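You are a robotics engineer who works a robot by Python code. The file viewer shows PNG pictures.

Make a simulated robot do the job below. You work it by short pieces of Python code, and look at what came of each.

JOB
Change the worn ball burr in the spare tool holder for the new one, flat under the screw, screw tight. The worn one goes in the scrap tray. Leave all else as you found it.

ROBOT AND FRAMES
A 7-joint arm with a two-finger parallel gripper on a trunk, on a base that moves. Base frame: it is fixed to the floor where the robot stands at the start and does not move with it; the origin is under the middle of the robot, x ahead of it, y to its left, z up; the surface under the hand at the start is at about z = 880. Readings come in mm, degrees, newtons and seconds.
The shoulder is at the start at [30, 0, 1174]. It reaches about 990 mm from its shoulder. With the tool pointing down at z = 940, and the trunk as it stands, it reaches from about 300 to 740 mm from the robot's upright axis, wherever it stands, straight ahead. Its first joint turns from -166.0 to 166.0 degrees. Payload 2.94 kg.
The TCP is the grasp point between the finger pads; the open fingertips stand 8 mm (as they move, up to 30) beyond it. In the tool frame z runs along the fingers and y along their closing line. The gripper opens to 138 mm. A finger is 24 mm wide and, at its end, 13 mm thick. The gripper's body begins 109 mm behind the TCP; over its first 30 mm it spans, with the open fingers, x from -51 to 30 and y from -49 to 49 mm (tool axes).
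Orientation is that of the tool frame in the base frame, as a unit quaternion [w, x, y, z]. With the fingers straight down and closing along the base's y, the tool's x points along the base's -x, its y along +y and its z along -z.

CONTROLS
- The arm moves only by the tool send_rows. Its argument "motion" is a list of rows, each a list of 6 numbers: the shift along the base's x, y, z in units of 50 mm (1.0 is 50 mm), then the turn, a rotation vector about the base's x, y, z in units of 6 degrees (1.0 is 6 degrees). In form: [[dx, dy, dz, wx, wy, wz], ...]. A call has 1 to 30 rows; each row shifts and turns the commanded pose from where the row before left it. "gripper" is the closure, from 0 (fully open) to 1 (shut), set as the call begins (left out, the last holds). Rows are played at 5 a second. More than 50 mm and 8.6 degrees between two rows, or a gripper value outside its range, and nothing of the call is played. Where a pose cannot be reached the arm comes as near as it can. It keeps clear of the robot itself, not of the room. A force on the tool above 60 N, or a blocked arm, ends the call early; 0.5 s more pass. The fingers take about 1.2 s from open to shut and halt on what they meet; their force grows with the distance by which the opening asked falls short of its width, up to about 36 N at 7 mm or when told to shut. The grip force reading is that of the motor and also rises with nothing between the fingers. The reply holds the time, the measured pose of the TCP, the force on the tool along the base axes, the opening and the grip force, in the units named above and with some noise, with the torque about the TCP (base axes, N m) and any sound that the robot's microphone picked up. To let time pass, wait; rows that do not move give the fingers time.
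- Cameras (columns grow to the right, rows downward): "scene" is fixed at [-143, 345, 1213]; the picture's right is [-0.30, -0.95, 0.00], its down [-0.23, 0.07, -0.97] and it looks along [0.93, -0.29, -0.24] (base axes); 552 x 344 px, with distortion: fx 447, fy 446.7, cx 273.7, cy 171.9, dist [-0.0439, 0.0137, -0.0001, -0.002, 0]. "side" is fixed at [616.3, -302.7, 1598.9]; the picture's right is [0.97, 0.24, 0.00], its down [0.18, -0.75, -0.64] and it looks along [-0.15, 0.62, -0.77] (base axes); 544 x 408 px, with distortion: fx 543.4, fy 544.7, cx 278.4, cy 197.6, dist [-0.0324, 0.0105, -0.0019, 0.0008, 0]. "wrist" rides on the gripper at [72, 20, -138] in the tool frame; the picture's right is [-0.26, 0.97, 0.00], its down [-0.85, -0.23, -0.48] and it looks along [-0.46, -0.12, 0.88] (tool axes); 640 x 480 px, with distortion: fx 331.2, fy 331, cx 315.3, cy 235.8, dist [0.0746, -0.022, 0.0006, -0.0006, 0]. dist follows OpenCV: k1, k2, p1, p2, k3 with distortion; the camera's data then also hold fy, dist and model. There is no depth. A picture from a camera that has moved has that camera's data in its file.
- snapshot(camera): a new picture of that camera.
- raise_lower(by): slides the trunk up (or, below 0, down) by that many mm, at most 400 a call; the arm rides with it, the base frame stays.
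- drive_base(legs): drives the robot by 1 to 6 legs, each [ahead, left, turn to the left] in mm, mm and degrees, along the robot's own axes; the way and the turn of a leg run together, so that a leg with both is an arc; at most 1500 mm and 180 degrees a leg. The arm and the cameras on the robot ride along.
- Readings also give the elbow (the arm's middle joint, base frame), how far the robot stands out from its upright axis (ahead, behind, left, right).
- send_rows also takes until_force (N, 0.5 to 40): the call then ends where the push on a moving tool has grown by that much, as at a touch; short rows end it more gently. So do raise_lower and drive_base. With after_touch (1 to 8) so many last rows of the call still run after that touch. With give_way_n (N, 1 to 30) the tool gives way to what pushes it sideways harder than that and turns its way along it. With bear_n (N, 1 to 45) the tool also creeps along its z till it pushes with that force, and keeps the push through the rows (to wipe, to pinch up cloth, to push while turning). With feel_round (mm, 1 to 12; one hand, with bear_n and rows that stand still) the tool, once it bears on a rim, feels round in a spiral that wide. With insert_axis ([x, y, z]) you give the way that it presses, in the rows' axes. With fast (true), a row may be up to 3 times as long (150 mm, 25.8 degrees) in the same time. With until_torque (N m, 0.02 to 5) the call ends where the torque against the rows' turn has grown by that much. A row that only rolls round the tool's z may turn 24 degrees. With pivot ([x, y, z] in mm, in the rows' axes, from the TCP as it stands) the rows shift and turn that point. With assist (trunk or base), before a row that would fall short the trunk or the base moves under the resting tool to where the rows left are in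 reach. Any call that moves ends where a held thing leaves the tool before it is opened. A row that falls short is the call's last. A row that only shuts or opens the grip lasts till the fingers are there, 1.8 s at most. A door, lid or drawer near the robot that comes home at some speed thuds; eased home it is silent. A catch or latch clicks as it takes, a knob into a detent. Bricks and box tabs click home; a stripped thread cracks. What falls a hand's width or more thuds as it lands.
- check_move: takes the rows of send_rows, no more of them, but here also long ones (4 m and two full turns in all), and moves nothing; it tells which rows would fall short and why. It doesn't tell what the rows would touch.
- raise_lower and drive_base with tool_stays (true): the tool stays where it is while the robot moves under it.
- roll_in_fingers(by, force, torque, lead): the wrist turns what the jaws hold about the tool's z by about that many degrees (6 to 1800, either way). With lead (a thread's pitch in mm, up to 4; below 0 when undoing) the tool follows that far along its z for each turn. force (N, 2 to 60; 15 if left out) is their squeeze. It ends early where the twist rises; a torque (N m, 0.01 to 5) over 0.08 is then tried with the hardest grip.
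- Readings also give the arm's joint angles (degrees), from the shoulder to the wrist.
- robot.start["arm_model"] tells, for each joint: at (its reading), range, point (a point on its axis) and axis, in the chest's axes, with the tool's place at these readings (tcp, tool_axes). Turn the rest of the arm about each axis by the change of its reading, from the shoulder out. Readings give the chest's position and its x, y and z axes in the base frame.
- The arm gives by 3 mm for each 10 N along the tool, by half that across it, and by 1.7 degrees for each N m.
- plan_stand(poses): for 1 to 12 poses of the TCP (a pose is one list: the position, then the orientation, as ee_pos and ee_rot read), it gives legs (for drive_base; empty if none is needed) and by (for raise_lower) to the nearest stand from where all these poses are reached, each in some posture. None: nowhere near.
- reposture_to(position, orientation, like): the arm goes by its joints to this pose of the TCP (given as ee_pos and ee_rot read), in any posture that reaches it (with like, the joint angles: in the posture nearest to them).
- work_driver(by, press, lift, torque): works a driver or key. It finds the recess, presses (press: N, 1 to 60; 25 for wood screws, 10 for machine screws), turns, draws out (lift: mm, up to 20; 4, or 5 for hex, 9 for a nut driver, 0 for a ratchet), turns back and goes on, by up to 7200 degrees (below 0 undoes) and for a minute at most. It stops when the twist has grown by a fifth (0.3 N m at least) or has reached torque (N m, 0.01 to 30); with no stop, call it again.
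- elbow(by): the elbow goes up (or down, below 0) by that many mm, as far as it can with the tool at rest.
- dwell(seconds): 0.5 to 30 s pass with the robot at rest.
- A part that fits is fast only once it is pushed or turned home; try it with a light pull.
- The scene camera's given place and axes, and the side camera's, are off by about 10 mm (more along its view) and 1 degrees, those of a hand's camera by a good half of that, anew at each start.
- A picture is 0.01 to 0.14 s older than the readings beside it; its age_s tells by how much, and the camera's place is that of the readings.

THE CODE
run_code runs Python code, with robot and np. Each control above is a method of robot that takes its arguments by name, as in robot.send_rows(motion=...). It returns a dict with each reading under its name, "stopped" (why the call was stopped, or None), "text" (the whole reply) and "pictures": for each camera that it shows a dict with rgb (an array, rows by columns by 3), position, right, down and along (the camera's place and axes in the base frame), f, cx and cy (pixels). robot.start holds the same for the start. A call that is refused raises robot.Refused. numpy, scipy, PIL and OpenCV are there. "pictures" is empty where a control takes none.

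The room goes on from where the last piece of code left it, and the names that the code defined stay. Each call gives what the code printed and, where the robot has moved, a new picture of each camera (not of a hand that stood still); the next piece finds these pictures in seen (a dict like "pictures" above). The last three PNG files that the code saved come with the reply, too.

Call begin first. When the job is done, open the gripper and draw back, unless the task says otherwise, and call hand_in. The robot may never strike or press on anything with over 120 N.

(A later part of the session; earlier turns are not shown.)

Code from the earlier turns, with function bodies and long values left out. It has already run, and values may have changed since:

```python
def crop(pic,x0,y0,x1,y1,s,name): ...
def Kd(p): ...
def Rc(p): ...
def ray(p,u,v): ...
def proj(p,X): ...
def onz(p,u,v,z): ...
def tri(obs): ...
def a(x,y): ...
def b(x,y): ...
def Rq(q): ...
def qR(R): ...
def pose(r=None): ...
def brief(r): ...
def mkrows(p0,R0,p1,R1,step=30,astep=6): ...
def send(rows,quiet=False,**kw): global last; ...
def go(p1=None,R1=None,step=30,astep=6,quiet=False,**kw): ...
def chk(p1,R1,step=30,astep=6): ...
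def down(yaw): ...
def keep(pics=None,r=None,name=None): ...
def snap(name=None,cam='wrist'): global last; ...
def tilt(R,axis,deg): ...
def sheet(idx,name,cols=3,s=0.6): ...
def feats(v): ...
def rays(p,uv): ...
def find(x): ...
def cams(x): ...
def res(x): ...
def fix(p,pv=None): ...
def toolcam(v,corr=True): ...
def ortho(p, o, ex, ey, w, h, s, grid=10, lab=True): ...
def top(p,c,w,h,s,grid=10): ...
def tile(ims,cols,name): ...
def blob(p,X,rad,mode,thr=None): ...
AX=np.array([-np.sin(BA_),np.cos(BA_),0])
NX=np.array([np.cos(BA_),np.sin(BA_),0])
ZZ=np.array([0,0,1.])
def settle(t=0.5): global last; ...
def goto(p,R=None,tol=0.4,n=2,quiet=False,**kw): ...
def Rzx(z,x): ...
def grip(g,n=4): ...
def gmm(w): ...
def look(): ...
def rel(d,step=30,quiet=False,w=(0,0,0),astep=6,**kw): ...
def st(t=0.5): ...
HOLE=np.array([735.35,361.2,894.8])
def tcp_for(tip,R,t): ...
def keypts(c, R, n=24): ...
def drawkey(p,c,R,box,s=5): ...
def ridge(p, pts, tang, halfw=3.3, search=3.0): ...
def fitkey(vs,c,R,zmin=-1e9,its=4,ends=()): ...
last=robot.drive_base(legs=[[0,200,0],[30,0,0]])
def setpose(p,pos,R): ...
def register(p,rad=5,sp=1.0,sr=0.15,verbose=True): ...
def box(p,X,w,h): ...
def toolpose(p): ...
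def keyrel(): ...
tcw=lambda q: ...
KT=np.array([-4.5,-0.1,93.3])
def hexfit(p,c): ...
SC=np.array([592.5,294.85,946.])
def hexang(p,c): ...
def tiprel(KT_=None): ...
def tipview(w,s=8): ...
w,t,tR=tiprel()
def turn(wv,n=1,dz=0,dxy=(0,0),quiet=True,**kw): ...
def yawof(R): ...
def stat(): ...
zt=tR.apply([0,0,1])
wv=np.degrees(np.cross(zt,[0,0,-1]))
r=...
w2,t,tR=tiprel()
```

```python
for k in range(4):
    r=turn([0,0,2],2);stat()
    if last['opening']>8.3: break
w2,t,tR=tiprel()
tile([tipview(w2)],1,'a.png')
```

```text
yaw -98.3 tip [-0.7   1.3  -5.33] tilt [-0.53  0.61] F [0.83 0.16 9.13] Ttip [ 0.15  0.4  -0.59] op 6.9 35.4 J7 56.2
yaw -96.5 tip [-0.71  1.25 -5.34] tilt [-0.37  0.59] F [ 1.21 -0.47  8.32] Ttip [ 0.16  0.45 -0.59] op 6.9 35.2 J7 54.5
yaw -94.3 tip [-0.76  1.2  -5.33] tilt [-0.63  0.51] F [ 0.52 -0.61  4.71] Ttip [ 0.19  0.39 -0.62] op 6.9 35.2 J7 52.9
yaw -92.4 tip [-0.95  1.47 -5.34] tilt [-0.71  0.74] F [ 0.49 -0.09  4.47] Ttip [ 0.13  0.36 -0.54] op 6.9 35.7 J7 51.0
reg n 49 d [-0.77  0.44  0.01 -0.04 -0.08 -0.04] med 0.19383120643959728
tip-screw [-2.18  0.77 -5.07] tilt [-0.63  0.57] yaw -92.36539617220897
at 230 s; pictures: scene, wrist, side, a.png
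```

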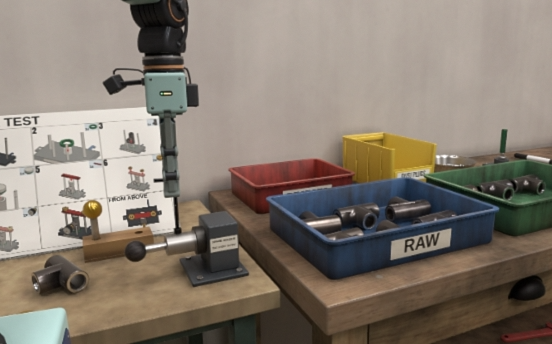

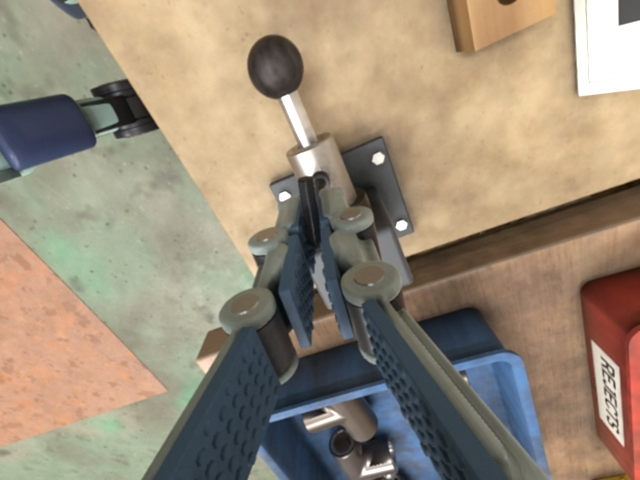

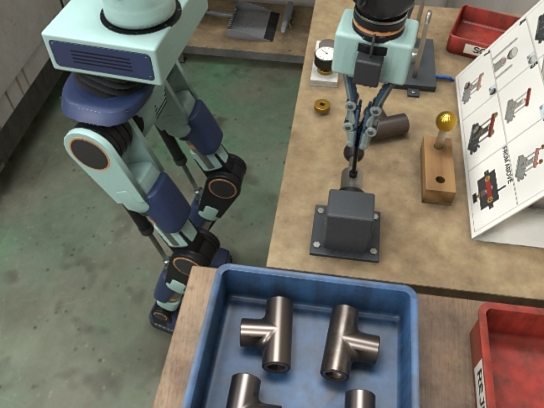

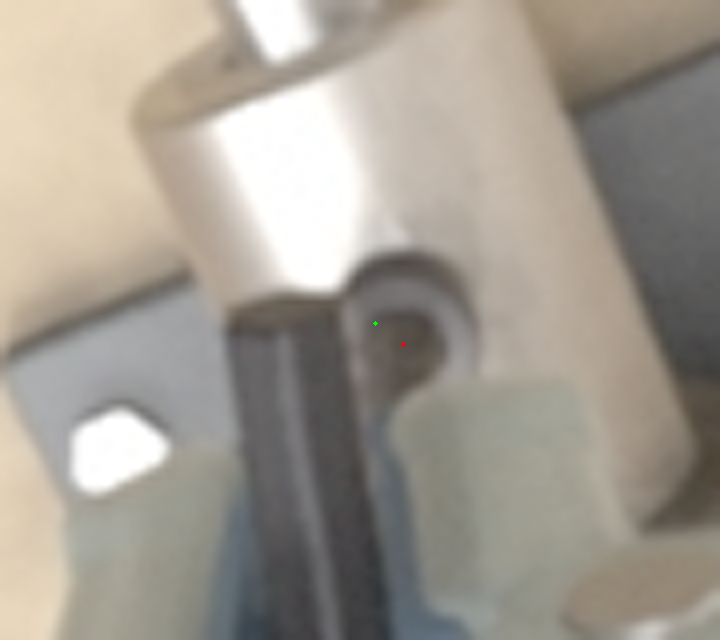

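```python
for k in range(6):
    r=turn([0,0,5 if k<3 else 8],3);stat()
    if last['opening']>8.3: break
w2,t,tR=tiprel()
tile([tipview(w2)],1,'a.png')
```

```text
yaw -87.1 tip [-1.53  0.69 -4.61] tilt [-0.65  0.15] F [-0.16 -1.33  6.67] Ttip [ 0.09  0.27 -0.4 ] op 6.9 35.1 J7 46.8
yaw -82.0 tip [-1.16  0.63 -4.62] tilt [-0.42  0.21] F [ 0.47 -1.34  4.36] Ttip [ 0.06  0.17 -0.23] op 6.3 34.8 J7 42.1
yaw -76.4 tip [-0.27 -0.59 -5.01] tilt [-0.02  0.16] F [ 1.26 -0.27  4.71] Ttip [ 0.03  0.12 -0.08] op 5.8 35.1 J7 36.9
yaw -68.4 tip [-0.14 -0.93 -4.99] tilt [-0.06 -0.09] F [ 0.74 -0.67  6.48] Ttip [ 0.07  0.08 -0.11] op 5.8 35.0 J7 29.9
yaw -60.3 tip [-0.3  -0.54 -5.1 ] tilt [-0.21 -0.14] F [ 0.74 -0.19  6.01] Ttip [ 0.    0.09 -0.1 ] op 5.8 35.0 J7 22.7
yaw -52.6 tip [-0.18 -0.54 -5.1 ] tilt [-0.2  -0.15] F [ 1.38 -0.58  6.07] Ttip [ 0.03  0.04 -0.08] op 5.8 34.9 J7 15.9
reg n 70 d [ 0.72 -0.88 -0.49 -0.    0.02  0.03] med 0.1696638682976186
tip-screw [-1.13 -0.07 -5.35] tilt [-0.2  -0.28] yaw -52.56208498544652
at 239 s; pictures: scene, wrist, side, a.png
```

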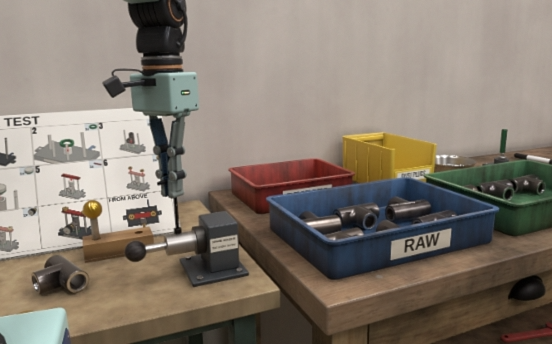

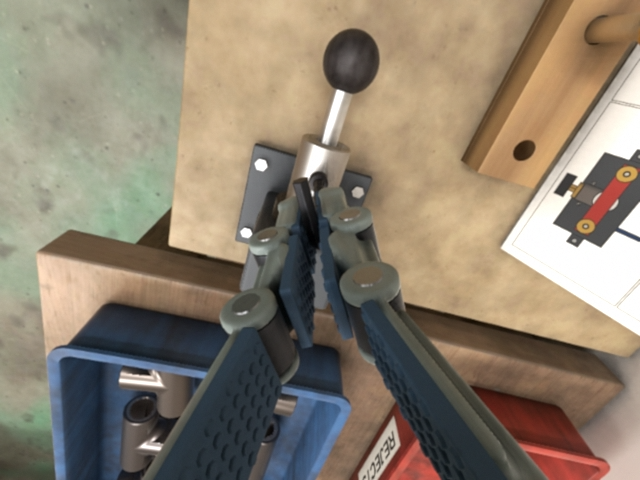

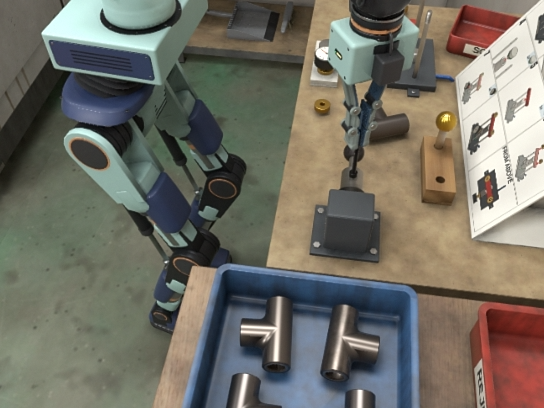

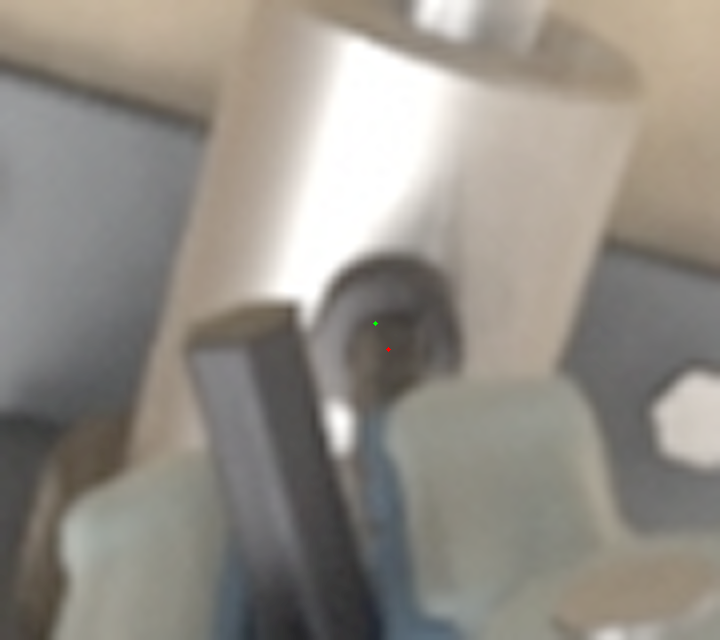

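```python
KT=np.array([-4.7,0.2,93.0])
def spin(total,step=30,fz=5.5,tmax=0.3):
    done=0;sg=np.sign(total)
    while abs(total-done)>0.1:
        a_=sg*min(step,abs(total-done));F_=np.array(last['mean force'])
        dxy=np.clip(F_[:2]*0.2,-0.6,0.6);dz=1.25*a_/360+np.clip((F_[2]-fz)*0.15,-0.6,0.6)
        r=turn([0,0,a_],max(2,int(np.ceil(abs(a_)/5))),dz=dz,dxy=dxy,until_torque=tmax);sp=r['stopped'];stat()
        if sp: print(sp);return done,sp
        done+=a_
        if abs(last['joint angles'][6])>163 and np.sign(last['joint angles'][6])==-sg: print('wrist limit');return done,'lim'
    return done,None
print(spin(184))
w2,t,tR=tiprel()
tile([tipview(w2)],1,'a.png')
```

```text
yaw -22.3 tip [-0.75 -0.86 -4.49] tilt [-0.11 -0.56] F [ 0.79 -1.22  6.27] Ttip [ 0.12  0.07 -0.07] op 5.8 34.9 J7 -11.4
yaw 7.6 tip [ 0.47  0.04 -4.49] tilt [ 0.14 -0.45] F [ 1.18 -0.78  6.12] Ttip [ 0.03  0.13 -0.05] op 5.8 34.9 J7 -38.8
yaw 37.6 tip [-0.18 -1.27 -4.9 ] tilt [ 0.26 -0.4 ] F [ 1.55 -0.72  5.86] Ttip [-0.03  0.07 -0.09] op 5.8 35.0 J7 -66.4
yaw 67.4 tip [-0.47 -2.01 -3.64] tilt [ 0.13 -0.6 ] F [-0.75 -0.93  5.94] Ttip [ 0.05  0.04 -0.04] op 5.8 35.0 J7 -93.3
yaw 97.7 tip [-0.25 -1.58 -3.24] tilt [ 0.6  -0.53] F [ 1.25 -0.42  7.17] Ttip [ 0.02  0.08 -0.08] op 5.8 34.7 J7 -121.0
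yaw 127.5 tip [ 1.3  -0.44 -4.45] tilt [ 0.87 -0.3 ] F [ 2.53 -1.09  6.05] Ttip [ 0.01  0.1  -0.06] op 5.8 35.4 J7 -147.9
yaw 131.6 tip [ 1.4  -0.33 -4.45] tilt [ 0.78 -0.22] F [ 1.5  -0.73  5.79] Ttip [ 0.03  0.01 -0.06] op 5.8 35.0 J7 -151.4
(np.int64(184), None)
reg n 45 d [ 0.26  1.97 -0.2  -0.07 -0.    0.01] med 0.2109225806614603
tip-screw [ 0.14 -0.36 -3.98] tilt [ 0.74 -0.28] yaw 131.4207490941992
at 252 s; pictures: scene, wrist, side, a.png
```

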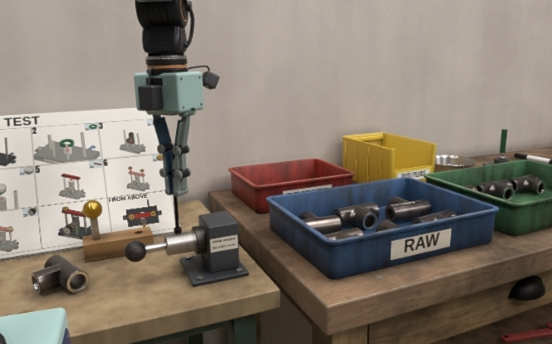

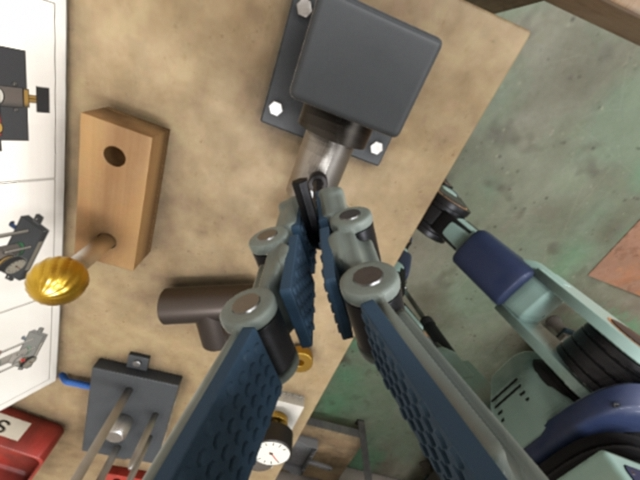

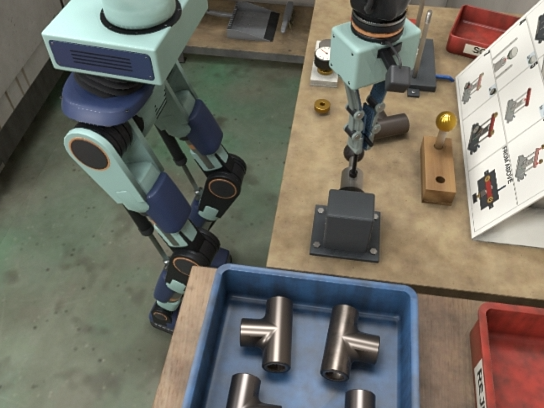

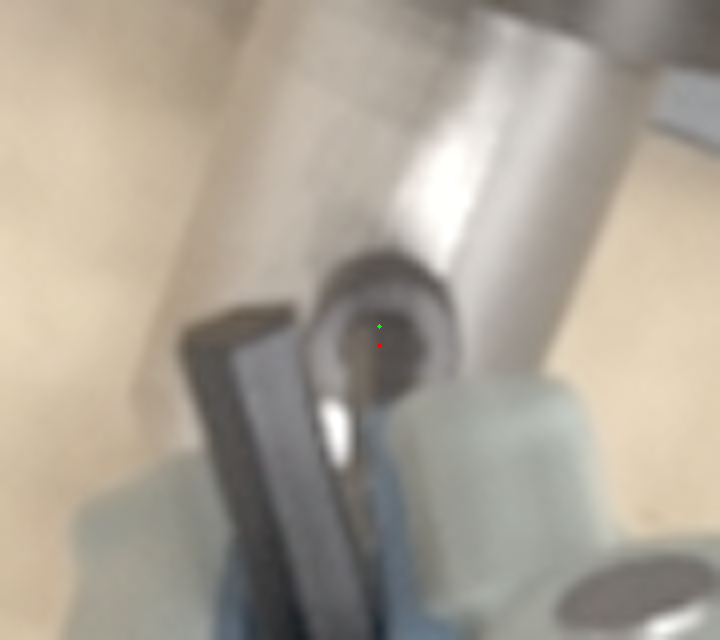

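```python
SANG=240.   # degrees undone so far
def headz(): return 946+1.25*SANG/360
def upright():
    p0,R0=pose();return np.degrees(np.cross(R0.apply([0,0,1]),[0,0,-1]))
def unseat(back):
    F_=np.array(last['mean force'])
    turn(upright()+[0,0,back],3,dz=1.0,dxy=F_[:2]*0.2);stat()
    rel([0,0,10],step=2,until_force=8,quiet=True);print(last['stopped']);stat()
def swing(dyaw):
    turn([0,0,dyaw],int(np.ceil(abs(dyaw)/8.2))) if abs(dyaw)<240 else (swing(dyaw/2),swing(dyaw/2))
def seat(yaw):
    R=down(yaw);hz=headz();H=np.array([SC[0],SC[1],hz])
    for hgt in (3.5,2.0,1.5):
        w,t,tR=tiprel()
        e=H+[0,0,hgt]-t;wv=(R*tR.inv()).as_rotvec(degrees=True)
        if hgt==1.5 and np.linalg.norm(e[:2])<0.45: break
        turn(wv,max(2,int(np.linalg.norm(e)/3)),dz=e[2],dxy=e[:2],until_force=5);settle()
    rel([0,0,-9],step=0.7,until_force=5,quiet=True);stat()
    for k in range(4):
        w,t,tR=tiprel()
        if t[2]<hz-3.2: print('seated',t[2]-hz);break
        e=np.clip((H-t)[:2],-1.2,1.2)*0.8 if t[2]>hz-1.2 else np.zeros(2)
        rad=0.7+0.3*k;ang=np.linspace(0,2*np.pi,9);pts=np.c_[np.cos(ang),np.sin(ang)]*rad+e
        pts=np.vstack([[0,0],e,pts,e,e]);yw=np.r_[0,0,np.sin(ang*2)*(1+k),0,0]
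        rows=[[float(d[0]/50),float(d[1]/50),0,0,0,float(y/6)] for d,y in zip(np.diff(pts,axis=0),np.diff(yw))]
        send(rows,quiet=True,bear_n=5);stat()
    else:
        w,t,tR=tiprel()
    if t[2]<hz-3.2 and last['mean force'][2]<3.5:
        send([[0]*6]*3,quiet=True,bear_n=6);stat();w,t,tR=tiprel()
    return t[2]-hz,w
unseat(-6)
swing(-300);stat()
d,w2=seat(-174.3);print(d)
tile([tipview(w2)],1,'a.png')
```

```text
yaw 125.8 tip [ 0.74 -1.84 -3.69] tilt [-0.15 -0.05] F [ 0.1  -0.51  3.34] Ttip [ 0.03 -0.02  0.02] op 5.8 34.5 J7 -146.3
None
yaw 125.7 tip [-0.04 -1.58  3.22] tilt [-0.2  0.1] F [-0.17  0.3   0.19] Ttip [-0.02 -0.03  0.01] op 5.8 35.2 J7 -146.5
yaw -174.0 tip [ 0.18 -0.84  3.92] tilt [-0.22 -0.13] F [-0.19  0.21 -0.05] Ttip [ 0.   -0.02  0.  ] op 5.8 35.1 J7 125.3
reg n 22 d [-0.6  -0.37 -0.58  0.13 -0.09  0.05] med 0.25770452911199015
tip-screw [-0.22 -0.38  3.57] tilt [-0.18 -0.02] yaw -174.0573057768075
reg n 21 d [-0.14  0.13 -1.19  0.08 -0.08 -0.04] med 0.2902302943771815
tip-screw [-0.52 -0.67  5.18] tilt [-0.19 -0.02] yaw -174.07517758482555
reg n 20 d [-0.46  0.04 -0.28  0.07 -0.02  0.04] med 0.33591372398180397
tip-screw [1.07 0.09 2.98] tilt [-0.19 -0.04] yaw -174.52681944449876
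yaw -174.6 tip [ 1.29 -0.5  -3.44] tilt [ 0.59 -0.32] F [ 0.74 -0.12 -0.2 ] Ttip [-0.03 -0.1  -0.  ] op 5.8 34.9 J7 125.0
reg n 22 d [-1.55  0.36 -0.85  0.11 -0.03 -0.08] med 0.17645529330184218
tip-screw [-0.06 -0.23 -4.01] tilt [ 0.59 -0.28] yaw -174.56397651084993
seated -4.838589357604292
yaw -174.5 tip [ 1.31 -0.62 -3.43] tilt [ 0.47 -0.32] F [0.58 0.42 6.22] Ttip [-0.    0.03 -0.05] op 5.8 35.2 J7 125.1
reg n 22 d [-1.74  0.69 -0.8   0.07 -0.07 -0.05] med 0.18836162858299588
tip-screw [-0.11 -0.16 -4.06] tilt [ 0.53 -0.27] yaw -174.54697107548859
-4.8977245700160665
at 273 s; pictures: scene, wrist, side, a.png
```

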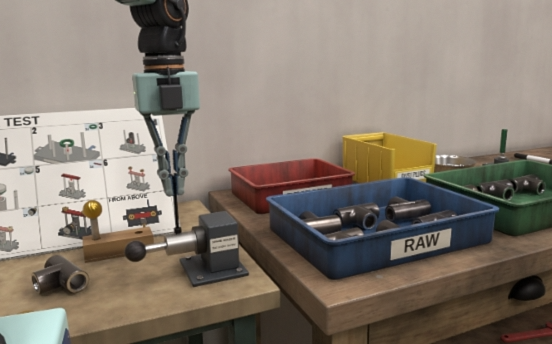

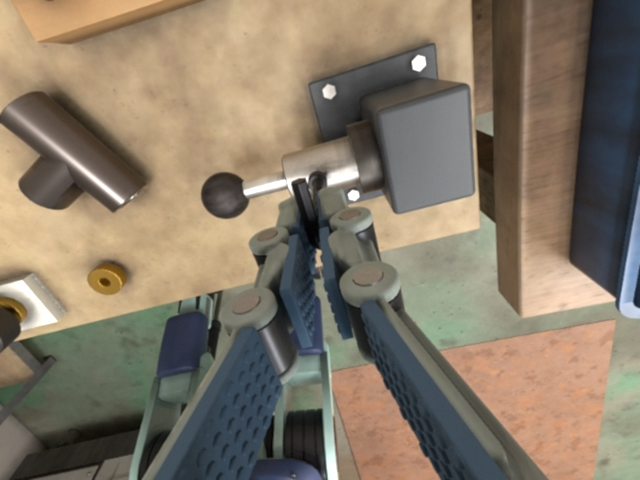

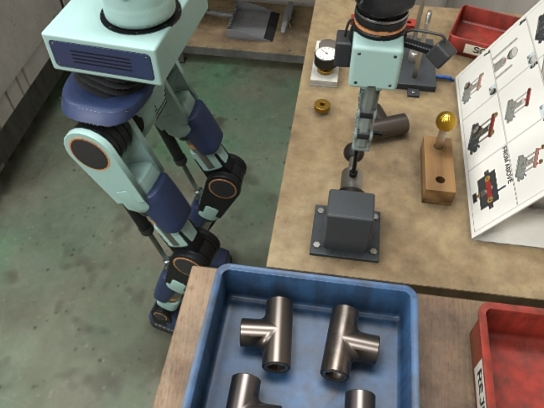

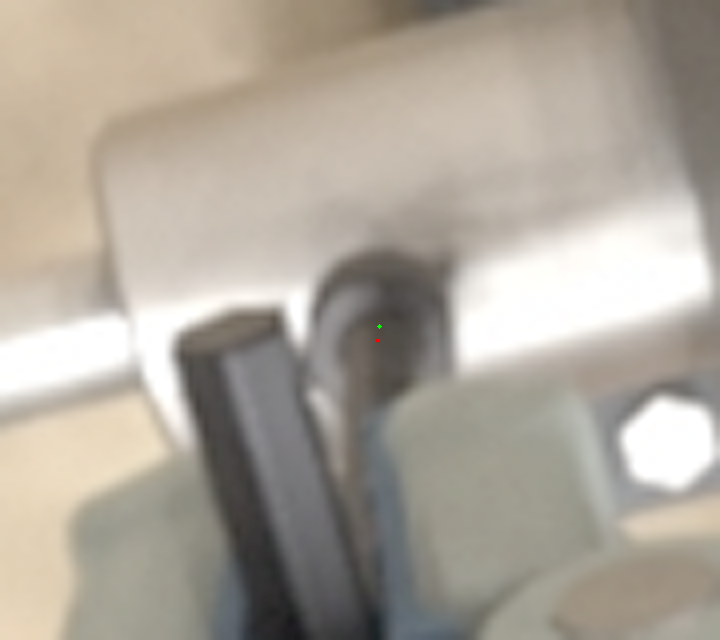

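```python
d,sp=spin(306)
if not sp:
    SANG+=300
    w2,t,tR=tiprel()
    unseat(-6);swing(-300);stat()
    d,w2=seat(-174.3);print(d)
tile([tipview(w2)],1,'a.png')
```

```text
yaw -144.5 tip [ 0.36 -0.28 -4.01] tilt [ 0.29 -0.15] F [0.47 0.15 6.66] Ttip [ 0.09  0.   -0.03] op 5.8 35.0 J7 99.0
yaw -114.3 tip [ 0.86 -0.36 -2.92] tilt [0.13 0.22] F [-0.16  0.71  8.65] Ttip [-0.06  0.   -0.09] op 5.8 35.3 J7 72.2
yaw -84.4 tip [ 0.61 -0.68 -4.03] tilt [0.46 0.51] F [0.85 0.94 6.41] Ttip [ 0.04  0.1  -0.08] op 5.8 34.7 J7 45.1
yaw -54.5 tip [ 0.86 -1.43 -4.01] tilt [0.1 0.2] F [-0.1   1.17  6.84] Ttip [ 0.    0.05 -0.06] op 5.8 34.6 J7 18.3
yaw -24.5 tip [-0.1   0.27 -3.81] tilt [-0.04  0.36] F [1.1  1.26 6.28] Ttip [-0.02  0.07 -0.08] op 5.8 35.0 J7 -9.2
yaw 5.4 tip [-0.03 -0.66 -2.92] tilt [-0.24  0.22] F [ 0.47 -0.06  5.61] Ttip [-0.06  0.05 -0.08] op 5.8 34.7 J7 -36.4
yaw 35.6 tip [-0.18 -0.44 -4.02] tilt [-0.36  0.  ] F [-0.84  0.43  4.07] Ttip [-0.03 -0.04 -0.08] op 5.8 34.4 J7 -63.7
yaw 65.5 tip [ 0.97 -0.9  -3.01] tilt [ 0.12 -0.19] F [-0.17 -0.48  5.7 ] Ttip [ 0.07 -0.02 -0.05] op 5.8 35.1 J7 -90.8
yaw 95.5 tip [ 0.57 -0.12 -3.13] tilt [ 0.02 -0.32] F [0.56 0.11 5.1 ] Ttip [ 0.01 -0.01 -0.06] op 5.8 34.9 J7 -117.5
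yaw 125.5 tip [ 2.29 -1.83 -3.52] tilt [ 0.36 -0.06] F [1.3  1.07 6.34] Ttip [-0.01 -0.01 -0.11] op 5.8 34.7 J7 -145.0
yaw 131.7 tip [ 0.69 -1.35 -2.71] tilt [ 0.1  -0.05] F [ 0.15 -0.26  8.44] Ttip [ 0.1   0.05 -0.04] op 5.8 35.1 J7 -150.2
reg n 47 d [-0.04  1.21  1.07 -0.05 -0.08  0.06] med 0.2309219048200788
tip-screw [-0.14 -0.26 -2.99] tilt [ 0.14 -0.15] yaw 131.5500153454382
yaw 125.7 tip [ 0.37 -1.1  -2.41] tilt [ 0.05 -0.15] F [0.48 0.88 3.97] Ttip [ 0.03 -0.01 -0.03] op 5.8 34.9 J7 -145.0
None
yaw 125.8 tip [-0.17 -1.15  4.49] tilt [-0.16 -0.31] F [ 0.25  0.04 -0.46] Ttip [ 0.04  0.03 -0.04] op 5.8 34.7 J7 -145.0
yaw -173.8 tip [ 0.83 -0.65  5.29] tilt [0.11 0.01] F [ 0.07 -0.24 -0.37] Ttip [-0.01 -0.   -0.02] op 5.8 35.0 J7 126.2
reg n 19 d [ 0.42  0.78 -1.53  0.03 -0.07  0.04] med 0.36918350588204873
tip-screw [ 0.3  -0.41  4.44] tilt [0.26 0.06] yaw -173.7668079950534
reg n 19 d [-0.51 -0.64 -1.48  0.1  -0.06 -0.03] med 0.38436456797519725
tip-screw [-0.38 -0.31  5.51] tilt [-0.2   0.05] yaw -174.62304163259213
reg n 18 d [ 0.13  0.33 -0.22  0.13 -0.03 -0.01] med 0.27571809900972255
tip-screw [-0.35  0.33  4.01] tilt [-0.17 -0.06] yaw -174.62767114169262
yaw -174.2 tip [ 1.33 -0.26 -3.12] tilt [ 0.36 -0.33] F [ 0.23 -0.04 -0.06] Ttip [-0.06  0.03 -0.  ] op 5.8 35.3 J7 126.2
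reg n 16 d [-0.61  0.11  0.55 -0.02 -0.02 -0.08] med 0.4021542333445609
tip-screw [-0.16  0.01 -3.05] tilt [ 0.33 -0.27] yaw -174.14329632743178
seated -4.921410656030275
yaw -174.2 tip [ 1.33 -0.36 -3.22] tilt [ 0.36 -0.33] F [-0.24  0.12  6.89] Ttip [-0.03 -0.04 -0.05] op 5.8 34.6 J7 126.2
reg n 18 d [-0.74 -0.02  0.69  0.   -0.04 -0.16] med 0.4229591518553235
tip-screw [-0.21 -0.05 -3.06] tilt [ 0.37 -0.26] yaw -174.22330392315294
-4.932704584421458
at 317 s; pictures: scene, wrist, side, a.png
```

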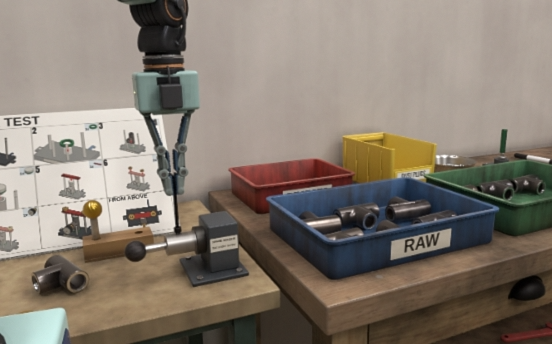

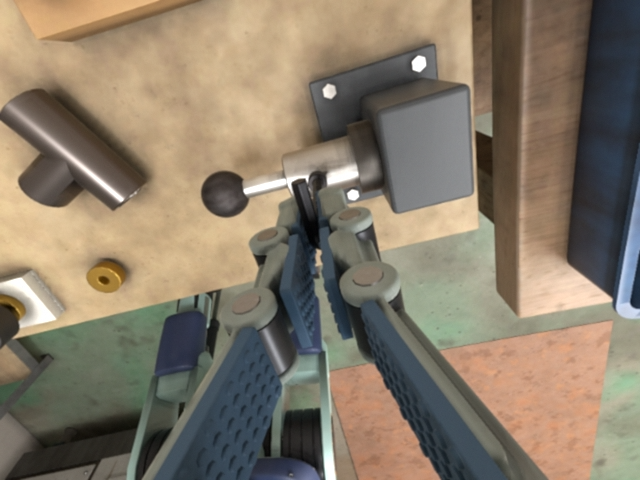

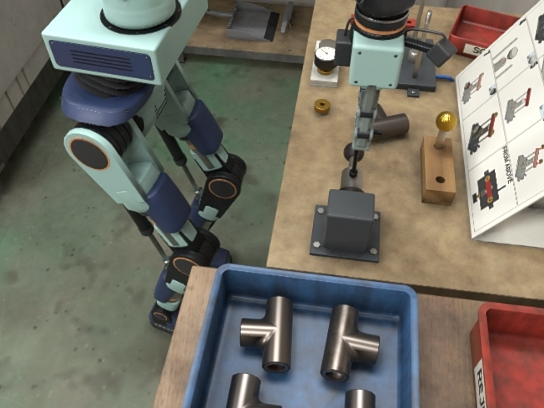

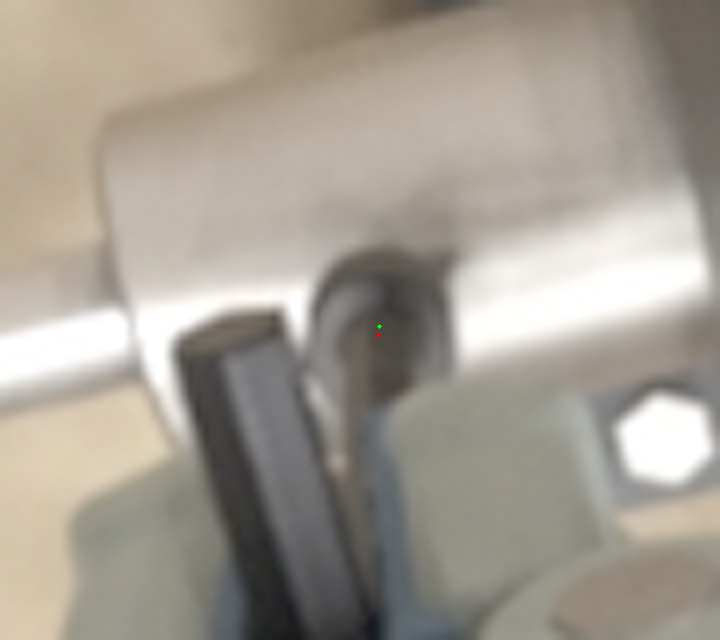

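```python
d,sp=spin(306)
if not sp:
    SANG+=300
    w2,t,tR=tiprel()
    unseat(-6)
    rel([0,0,25],quiet=True)
    DG=-(NX+AX)/np.sqrt(2)
    def Rlean(l): l=np.radians(l);return Rzx(-np.sin(l)*DG-np.cos(l)*ZZ,DG)
    RP=Rlean(15);kz=RP.apply([0,0,1]);MID=HOLE-[0,0,13.5]
    go(tcp_for([690,330,975],down(70),KT),down(70),astep=7)
    go(tcp_for(MID-kz*50,RP,KT),RP,step=15,astep=5);st()
    w=register(look());tp,tR=toolpose(w);t=tp+tR.apply(KT);print('tip',t,'err',MID-kz*50-t)
```

```text
yaw -144.1 tip [ 0.97 -0.92 -3.55] tilt [0.65 0.21] F [0.4  1.18 4.26] Ttip [-0.01  0.02 -0.07] op 5.8 34.7 J7 99.4
yaw -114.1 tip [ 0.48 -0.56 -3.22] tilt [0.13 0.22] F [-0.36  0.32  4.64] Ttip [-0.02 -0.01 -0.09] op 5.8 35.0 J7 73.2
yaw -84.1 tip [ 0.07 -0.48 -2.74] tilt [0.05 0.57] F [0.33 3.12 2.49] Ttip [-0.11  0.05 -0.07] op 5.8 35.1 J7 45.7
yaw -54.2 tip [-0.44 -1.26 -3.09] tilt [0.15 0.05] F [-0.35 -0.95  5.07] Ttip [-0.02  0.06 -0.1 ] op 5.8 34.9 J7 19.2
yaw -24.1 tip [ 0.7  -0.3  -3.02] tilt [-0.1   0.61] F [-0.65  0.86  6.85] Ttip [-0.06 -0.01 -0.09] op 5.8 35.6 J7 -8.7
yaw 5.7 tip [ 0.76 -0.54 -2.91] tilt [-0.25  0.33] F [-0.87  0.29  3.89] Ttip [-0.05 -0.01 -0.1 ] op 5.8 35.1 J7 -35.9
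yaw 35.9 tip [ 0.29  1.83 -2.51] tilt [-0.43  0.22] F [-1.72 -0.12  4.42] Ttip [-0.04 -0.08 -0.05] op 5.8 34.5 J7 -62.9
yaw 65.9 tip [ 0.57  0.01 -2.73] tilt [-0.16 -0.38] F [-0.83 -0.99  6.83] Ttip [-0.   -0.01 -0.07] op 5.8 34.7 J7 -89.9
yaw 96.0 tip [ 0.21 -1.5  -1.7 ] tilt [0. 0.] F [-0.1  -0.34  4.51] Ttip [ 0.01 -0.03 -0.06] op 5.8 35.9 J7 -117.5
yaw 126.0 tip [ 1.16 -0.18 -2.4 ] tilt [-0.26 -0.25] F [-0.47 -0.25  4.44] Ttip [ 0.01 -0.04 -0.06] op 5.8 35.0 J7 -144.1
yaw 131.7 tip [ 1.25 -0.05 -2.4 ] tilt [-0.05 -0.1 ] F [0.15 0.08 4.73] Ttip [ 0.02  0.02 -0.08] op 5.8 34.8 J7 -149.4
reg n 43 d [ 0.13  1.29 -0.6  -0.1   0.05  0.04] med 0.23094949463006742
tip-screw [-0.01 -0.03 -2.  ] tilt [-0.02 -0.18] yaw 131.7242874739584
yaw 126.2 tip [ 1.28 -0.14 -2.4 ] tilt [-0.05 -0.1 ] F [-0.32  0.19  4.14] Ttip [-0.03  0.03  0.01] op 5.8 35.0 J7 -144.5
None
yaw 126.0 tip [ 0.06 -0.92  6.39] tilt [ 0.05 -0.15] F [-0.01  0.17 -0.51] Ttip [-0.    0.01  0.03] op 5.8 35.9 J7 -144.7
t 345.1 pos [687.5, 327.5, 1067.8] rot [-0.002, -0.573, 0.819, -0.001] F [-0.6, -0.4, 0.2] T [-0.01, 0.01, 0.04] open 5.8 gf 35.3 stop None
   J [25.9, 35.4, 9.2, 78.5, -6.0, 66.5, -85.7]
t 346.5 pos [711.2, 328.9, 1017.9] rot [0.117, -0.424, 0.896, 0.056] F [0.6, -0.2, 0.3] T [-0.03, 0.04, 0.0] open 5.8 gf 34.6 stop None
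   J [33.5, 39.6, 11.7, 82.1, 8.7, 55.4, -79.8]
  at [710.9, 328.6, 1018.3] [0.117, -0.424, 0.896, 0.056] Fm [-0.21, 0.16, -0.05] T [0.01, 0.0, 0.0] op 5.8 34.4
reg n 59 d [-0.48  0.45 -0.09  0.   -0.   -0.03] med 0.1818776780084761
tip [727.44 350.67 929.43] err [-0.28  0.52  0.17]
at 347 s; pictures: scene, wrist, side
```

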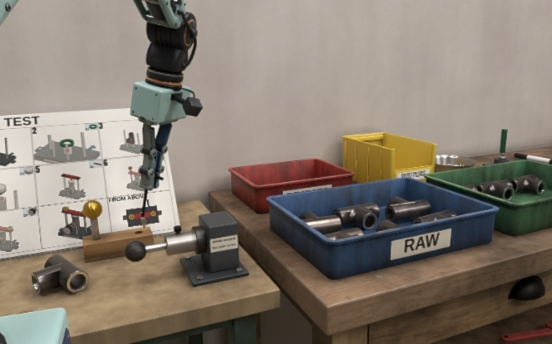

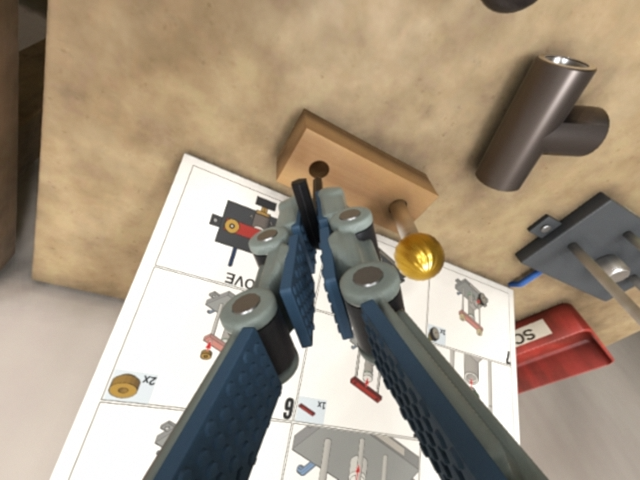

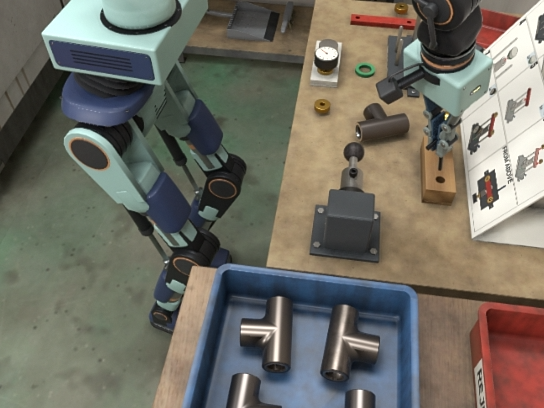

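```python
rel(MID+kz*8-t,step=5,until_force=3);st()
rel(kz*9,step=1,until_force=3);st()
w=register(look());tp,tR=toolpose(w);t=tp+tR.apply(KT);print('tip-hole',t-HOLE)
p0,R0=pose();wv=(Rlean(21)*RP.inv()).as_rotvec(degrees=True)
send([list(map(float,np.r_[0,0,0,wv/4/6]))]*4,pivot=list(map(float,R0.apply(KT-[0,0,14]))),until_force=2);st()
grip(gmm(12),3);grip(gmm(30),3)
kz=Rlean(21).apply([0,0,1])
w=look()
rel(-kz*50,step=8,until_force=3);st()
```

```text
t 349.8 pos [720.0, 343.4, 962.7] rot [0.117, -0.424, 0.896, 0.056] F [0.3, -0.5, -0.4] T [0.0, 0.02, -0.02] open 5.8 gf 35.2 stop None
   J [31.9, 44.4, 11.7, 83.6, 8.3, 48.8, -79.5]
  at [719.6, 343.2, 963.1] [0.117, -0.424, 0.896, 0.056] Fm [0.11, -0.29, -0.33] T [0.0, -0.01, -0.03] op 5.8 34.8
t 352.4 pos [721.4, 343.0, 953.1] rot [0.118, -0.425, 0.896, 0.055] F [0.7, 0.8, 1.3] T [0.0, -0.01, 0.04] open 5.8 gf 34.7 stop None
   J [31.9, 45.3, 11.7, 83.5, 8.3, 48.0, -79.7]
  at [721.4, 342.8, 953.1] [0.118, -0.424, 0.896, 0.056] Fm [-0.29, 0.48, 1.08] T [0.05, -0.04, -0.03] op 5.8 35.2
reg n 50 d [-1.15  0.78  1.87  0.01  0.09  0.05] med 0.3143875508285561
tip-hole [  2.19   3.15 -29.48]
t 354.2 pos [719.4, 339.1, 952.6] rot [0.15, -0.421, 0.892, 0.072] F [0.6, -0.4, 0.0] T [0.05, -0.04, 0.01] open 5.8 gf 34.4 stop stopped in row 4: the force on the tool changed by as much as was asked; the commanded pose now lies on the row's line, as far along as the tool got
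   J [36.2, 45.5, 14.7, 85.4, 11.4, 46.1, -84.1]
  at [717.9, 338.8, 951.7] [0.153, -0.421, 0.891, 0.075] Fm [0.32, -0.55, -0.01] T [-0.01, -0.01, -0.03] op 5.8 35.2
opening 12.2 gf 0.0 F [0.22, -0.02, 0.05]
opening 30.2 gf 0.3 F [-0.15, 0.35, -0.39]
t 360.1 pos [706.5, 325.8, 999.1] rot [0.152, -0.421, 0.891, 0.074] F [-0.3, 0.0, -0.1] T [-0.01, 0.0, -0.02] open 30.2 gf 0.0 stop None
   J [38.6, 40.9, 15.3, 85.2, 11.7, 51.3, -84.5]
  at [706.6, 325.7, 998.7] [0.152, -0.421, 0.891, 0.074] Fm [-0.07, 0.53, 0.24] T [0.01, 0.0, 0.0] op 30.2 0.0
at 361 s; pictures: scene, wrist, side
```

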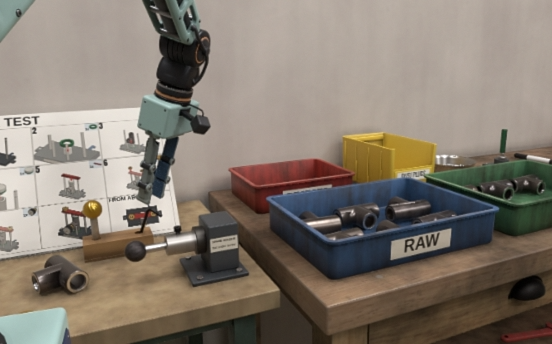

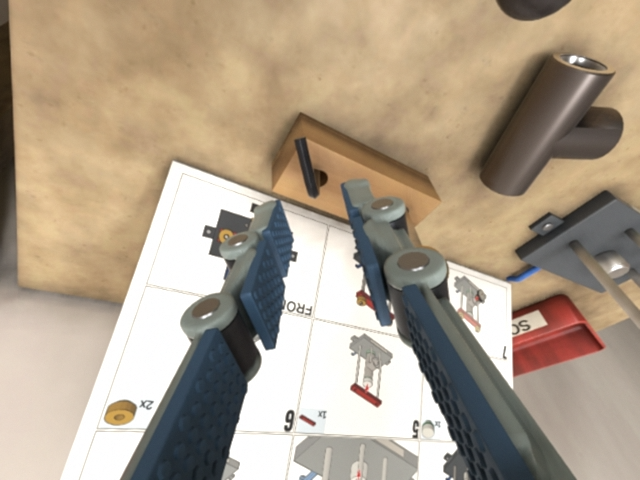

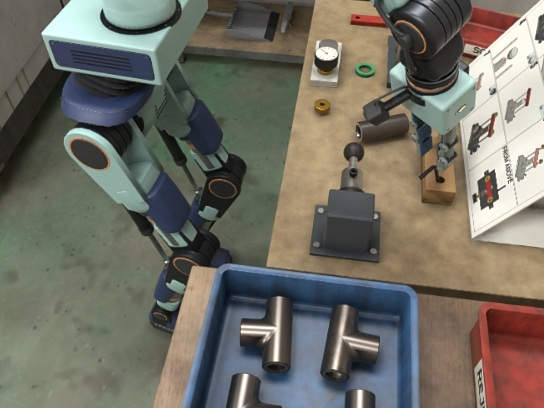

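```python
AXO=np.array([SC[0],SC[1],919.5])
rel([0,0,50],quiet=True)
RW=down(95.7);PW=AXO+AX*40+[0,0,16]
go(PW+[0,0,75],RW,gripper=gmm(44),astep=6);st()
w=register(look());tp,tR=toolpose(w);print(tp-PW)
rel(PW+[0,0,30]-tp,w=(RW*tR.inv()).as_rotvec(degrees=True),step=8,until_force=3);st()
w=register(look());tp,tR=toolpose(w);print(tp-PW)
wref=w
tile([ortho(w,AXO+AX*30,AX,NX,150,60,6)],1,'a.png')
```

```text
t 363.7 pos [591.0, 333.2, 1011.0] rot [-0.002, 0.745, -0.667, 0.001] F [0.4, -0.6, 0.2] T [0.05, -0.03, -0.03] open 44.0 gf 0.2 stop None
   J [37.4, 26.7, 17.5, 104.6, -9.9, 50.3, -111.2]
  at [591.2, 333.5, 1010.8] [-0.001, 0.744, -0.668, 0.0] Fm [0.02, -0.39, 0.03] T [0.03, 0.0, 0.0] op 44.0 0.1
reg n 61 d [ 0.24 -0.16 -0.76 -0.03 -0.   -0.02] med 0.24007415595951898
[ 1.34 -0.4  75.73]
t 366.5 pos [590.1, 336.3, 964.8] rot [0.004, 0.742, -0.671, 0.0] F [0.3, 0.9, 0.8] T [0.0, 0.0, 0.01] open 44.0 gf 0.0 stop None
   J [35.6, 31.3, 15.9, 106.3, -12.2, 44.2, -108.4]
  at [589.9, 336.0, 964.7] [0.004, 0.742, -0.671, 0.0] Fm [0.09, 0.16, 0.16] T [0.0, -0.01, 0.0] op 44.0 0.1
reg n 40 d [ 0.23 -0.21  0.17  0.02 -0.   -0.05] med 0.3510958472775769
[ 1.61  0.4  29.1 ]
at 367 s; pictures: scene, wrist, side, a.png
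```

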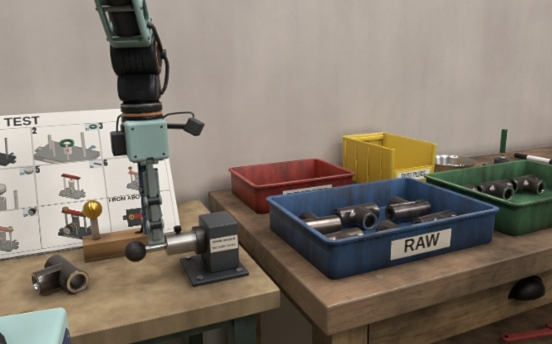

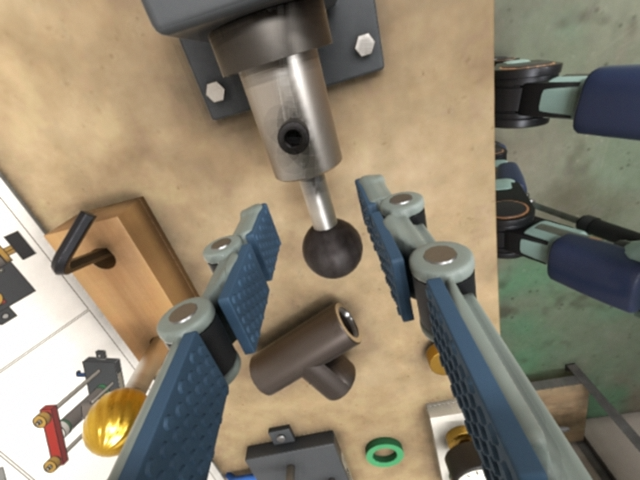

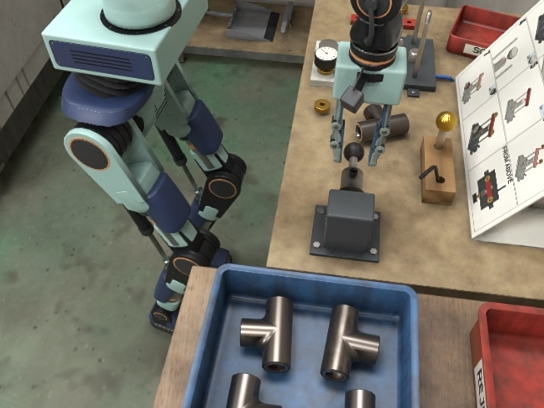

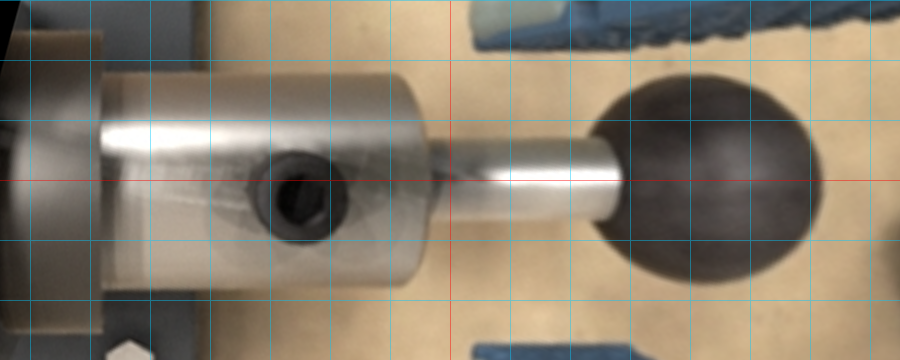

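```python
rel(PW-tp,w=(RW*tR.inv()).as_rotvec(degrees=True),step=5,until_force=3);st()
w=register(look());tp,tR=toolpose(w);print(tp-PW)
if np.linalg.norm(tp-PW)>0.9: rel(PW-tp,quiet=True);st()
grip(gmm(19),3);grip(1.0,5);st()
wg=register(look());tp,tR=toolpose(wg);print(tp-PW);PWg=(tp,tR)
F_=np.array(last['mean force'])
rel(F_*0.15+[0,0,0.5],quiet=True);st()
rel(AX*8,step=1,until_force=12);st()
w=register(look());tp,tR=toolpose(w);print(tp-PW)
```

```text
t 368.6 pos [587.2, 333.9, 935.4] rot [-0.003, 0.742, -0.671, 0.001] F [0.5, 0.0, 0.0] T [0.02, -0.03, -0.01] open 44.0 gf 0.0 stop None
   J [35.7, 34.1, 15.3, 107.9, -13.0, 39.5, -108.2]
  at [587.0, 333.9, 935.6] [-0.003, 0.742, -0.671, 0.001] Fm [0.24, 0.06, -0.24] T [0.02, 0.0, -0.02] op 44.0 0.2
reg n 26 d [-0.14  0.43  0.73 -0.05  0.04  0.  ] med 0.2939509435535115
[-1.68 -0.29 -0.22]
  at [589.5, 334.8, 934.2] [-0.003, 0.742, -0.671, 0.001] Fm [-0.31, 0.14, -0.18] T [-0.03, 0.01, 0.01] op 44.0 0.2
opening 18.7 gf 0.0 F [-0.31, 0.38, -0.19]
opening 14.0 gf 36.2 F [-0.28, -0.64, -0.29]
  at [589.4, 334.8, 934.1] [-0.003, 0.742, -0.671, 0.001] Fm [-0.23, 0.38, 0.33] T [-0.01, 0.01, -0.03] op 14.0 35.9
reg n 31 d [ 0.4   0.05  0.93  0.06 -0.04 -0.13] med 0.329305626891653
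[ 0.04  0.77 -0.93]
  at [589.7, 334.6, 934.4] [-0.003, 0.741, -0.672, -0.001] Fm [-2.52, 0.9, -2.88] T [0.1, 0.04, -0.06] op 14.0 35.6
t 378.0 pos [588.8, 343.5, 934.9] rot [-0.004, 0.741, -0.672, 0.0] F [-1.4, -1.7, -4.9] T [0.12, 0.04, -0.08] open 14.0 gf 35.9 stop None
   J [34.9, 33.7, 15.5, 108.5, -12.9, 39.4, -107.2]
  at [588.8, 343.6, 934.9] [-0.003, 0.741, -0.672, 0.0] Fm [-1.09, -1.48, -3.32] T [0.1, 0.0, -0.05] op 14.0 35.8
reg n 22 d [ 1.03  0.79  0.21 -0.06 -0.02 -0.02] med 0.24132547188867193
[-0.51  9.09  0.05]
at 379 s; pictures: scene, wrist, side
```

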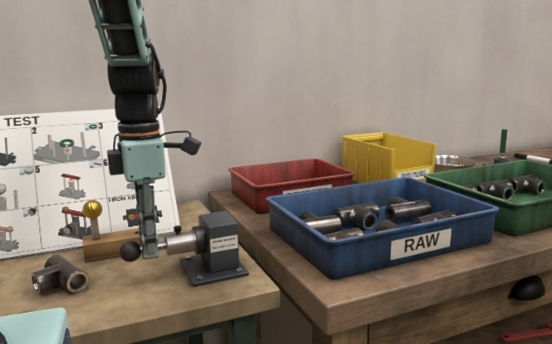

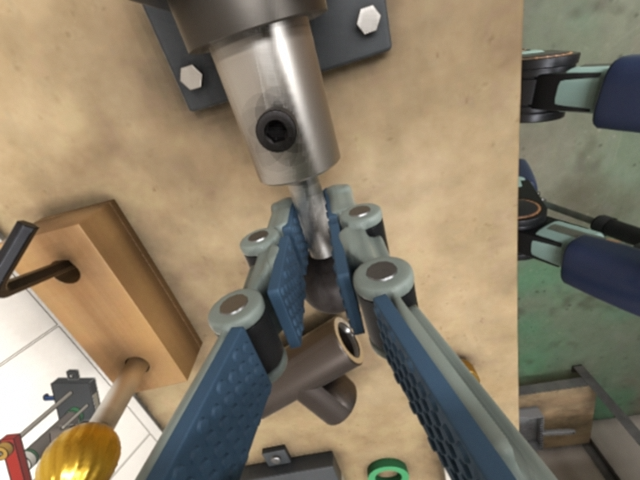

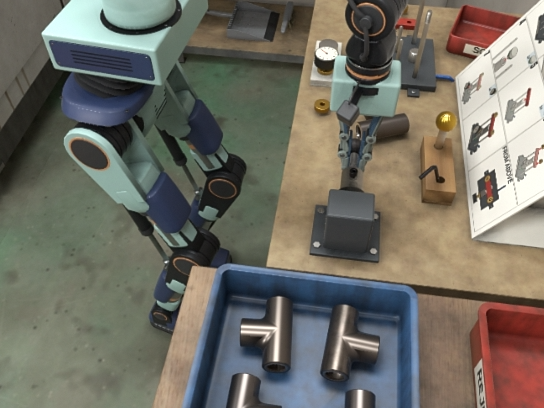

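```python
rel(AX*14+[-0.3,0,-0.2],step=2,until_force=10);st()
wa=register(look())
rel(AX*26,step=2,until_force=10);st()
wb=register(look());tp,tR=toolpose(wb);print(tp-PW,(tp-PWg[0])@AX)
tile([ortho(wa,AXO+AX*50+[0,0,5],AX,NX,130,40,9,0),ortho(wb,AXO+AX*50+[0,0,5],AX,NX,130,40,9)],1,'a.png')
crop(snap(cam='scene'),100,200,220,280,9,'b.png')
```

```text
t 380.6 pos [586.8, 355.9, 935.2] rot [-0.003, 0.741, -0.672, 0.001] F [-2.0, -1.6, -1.6] T [-0.02, 0.02, -0.15] open 14.0 gf 35.2 stop None
   J [33.4, 33.1, 15.4, 109.6, -13.1, 38.9, -105.3]
  at [586.8, 355.9, 935.2] [-0.003, 0.741, -0.672, 0.001] Fm [-2.3, -0.65, -1.21] T [-0.02, 0.03, -0.12] op 14.0 35.8
reg n 19 d [ 0.29 -1.05  0.11  0.01  0.04  0.07] med 0.20707486488825566
t 385.0 pos [584.9, 381.1, 936.2] rot [-0.002, 0.741, -0.671, 0.002] F [-0.5, 0.0, -2.5] T [-0.05, -0.05, -0.01] open 14.0 gf 36.0 stop None
   J [30.9, 31.8, 15.6, 112.0, -13.2, 37.6, -102.4]
  at [584.8, 381.1, 936.3] [-0.002, 0.741, -0.671, 0.002] Fm [0.25, 0.16, -2.98] T [-0.06, 0.04, 0.0] op 14.0 36.0
reg n 16 d [ 1.9   1.71 -0.14 -0.04 -0.01  0.06] med 0.3257134400725761
[-4.21 46.59  0.61] 46.02047069574005
at 386 s; pictures: scene, wrist, side, a.png, b.png
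```

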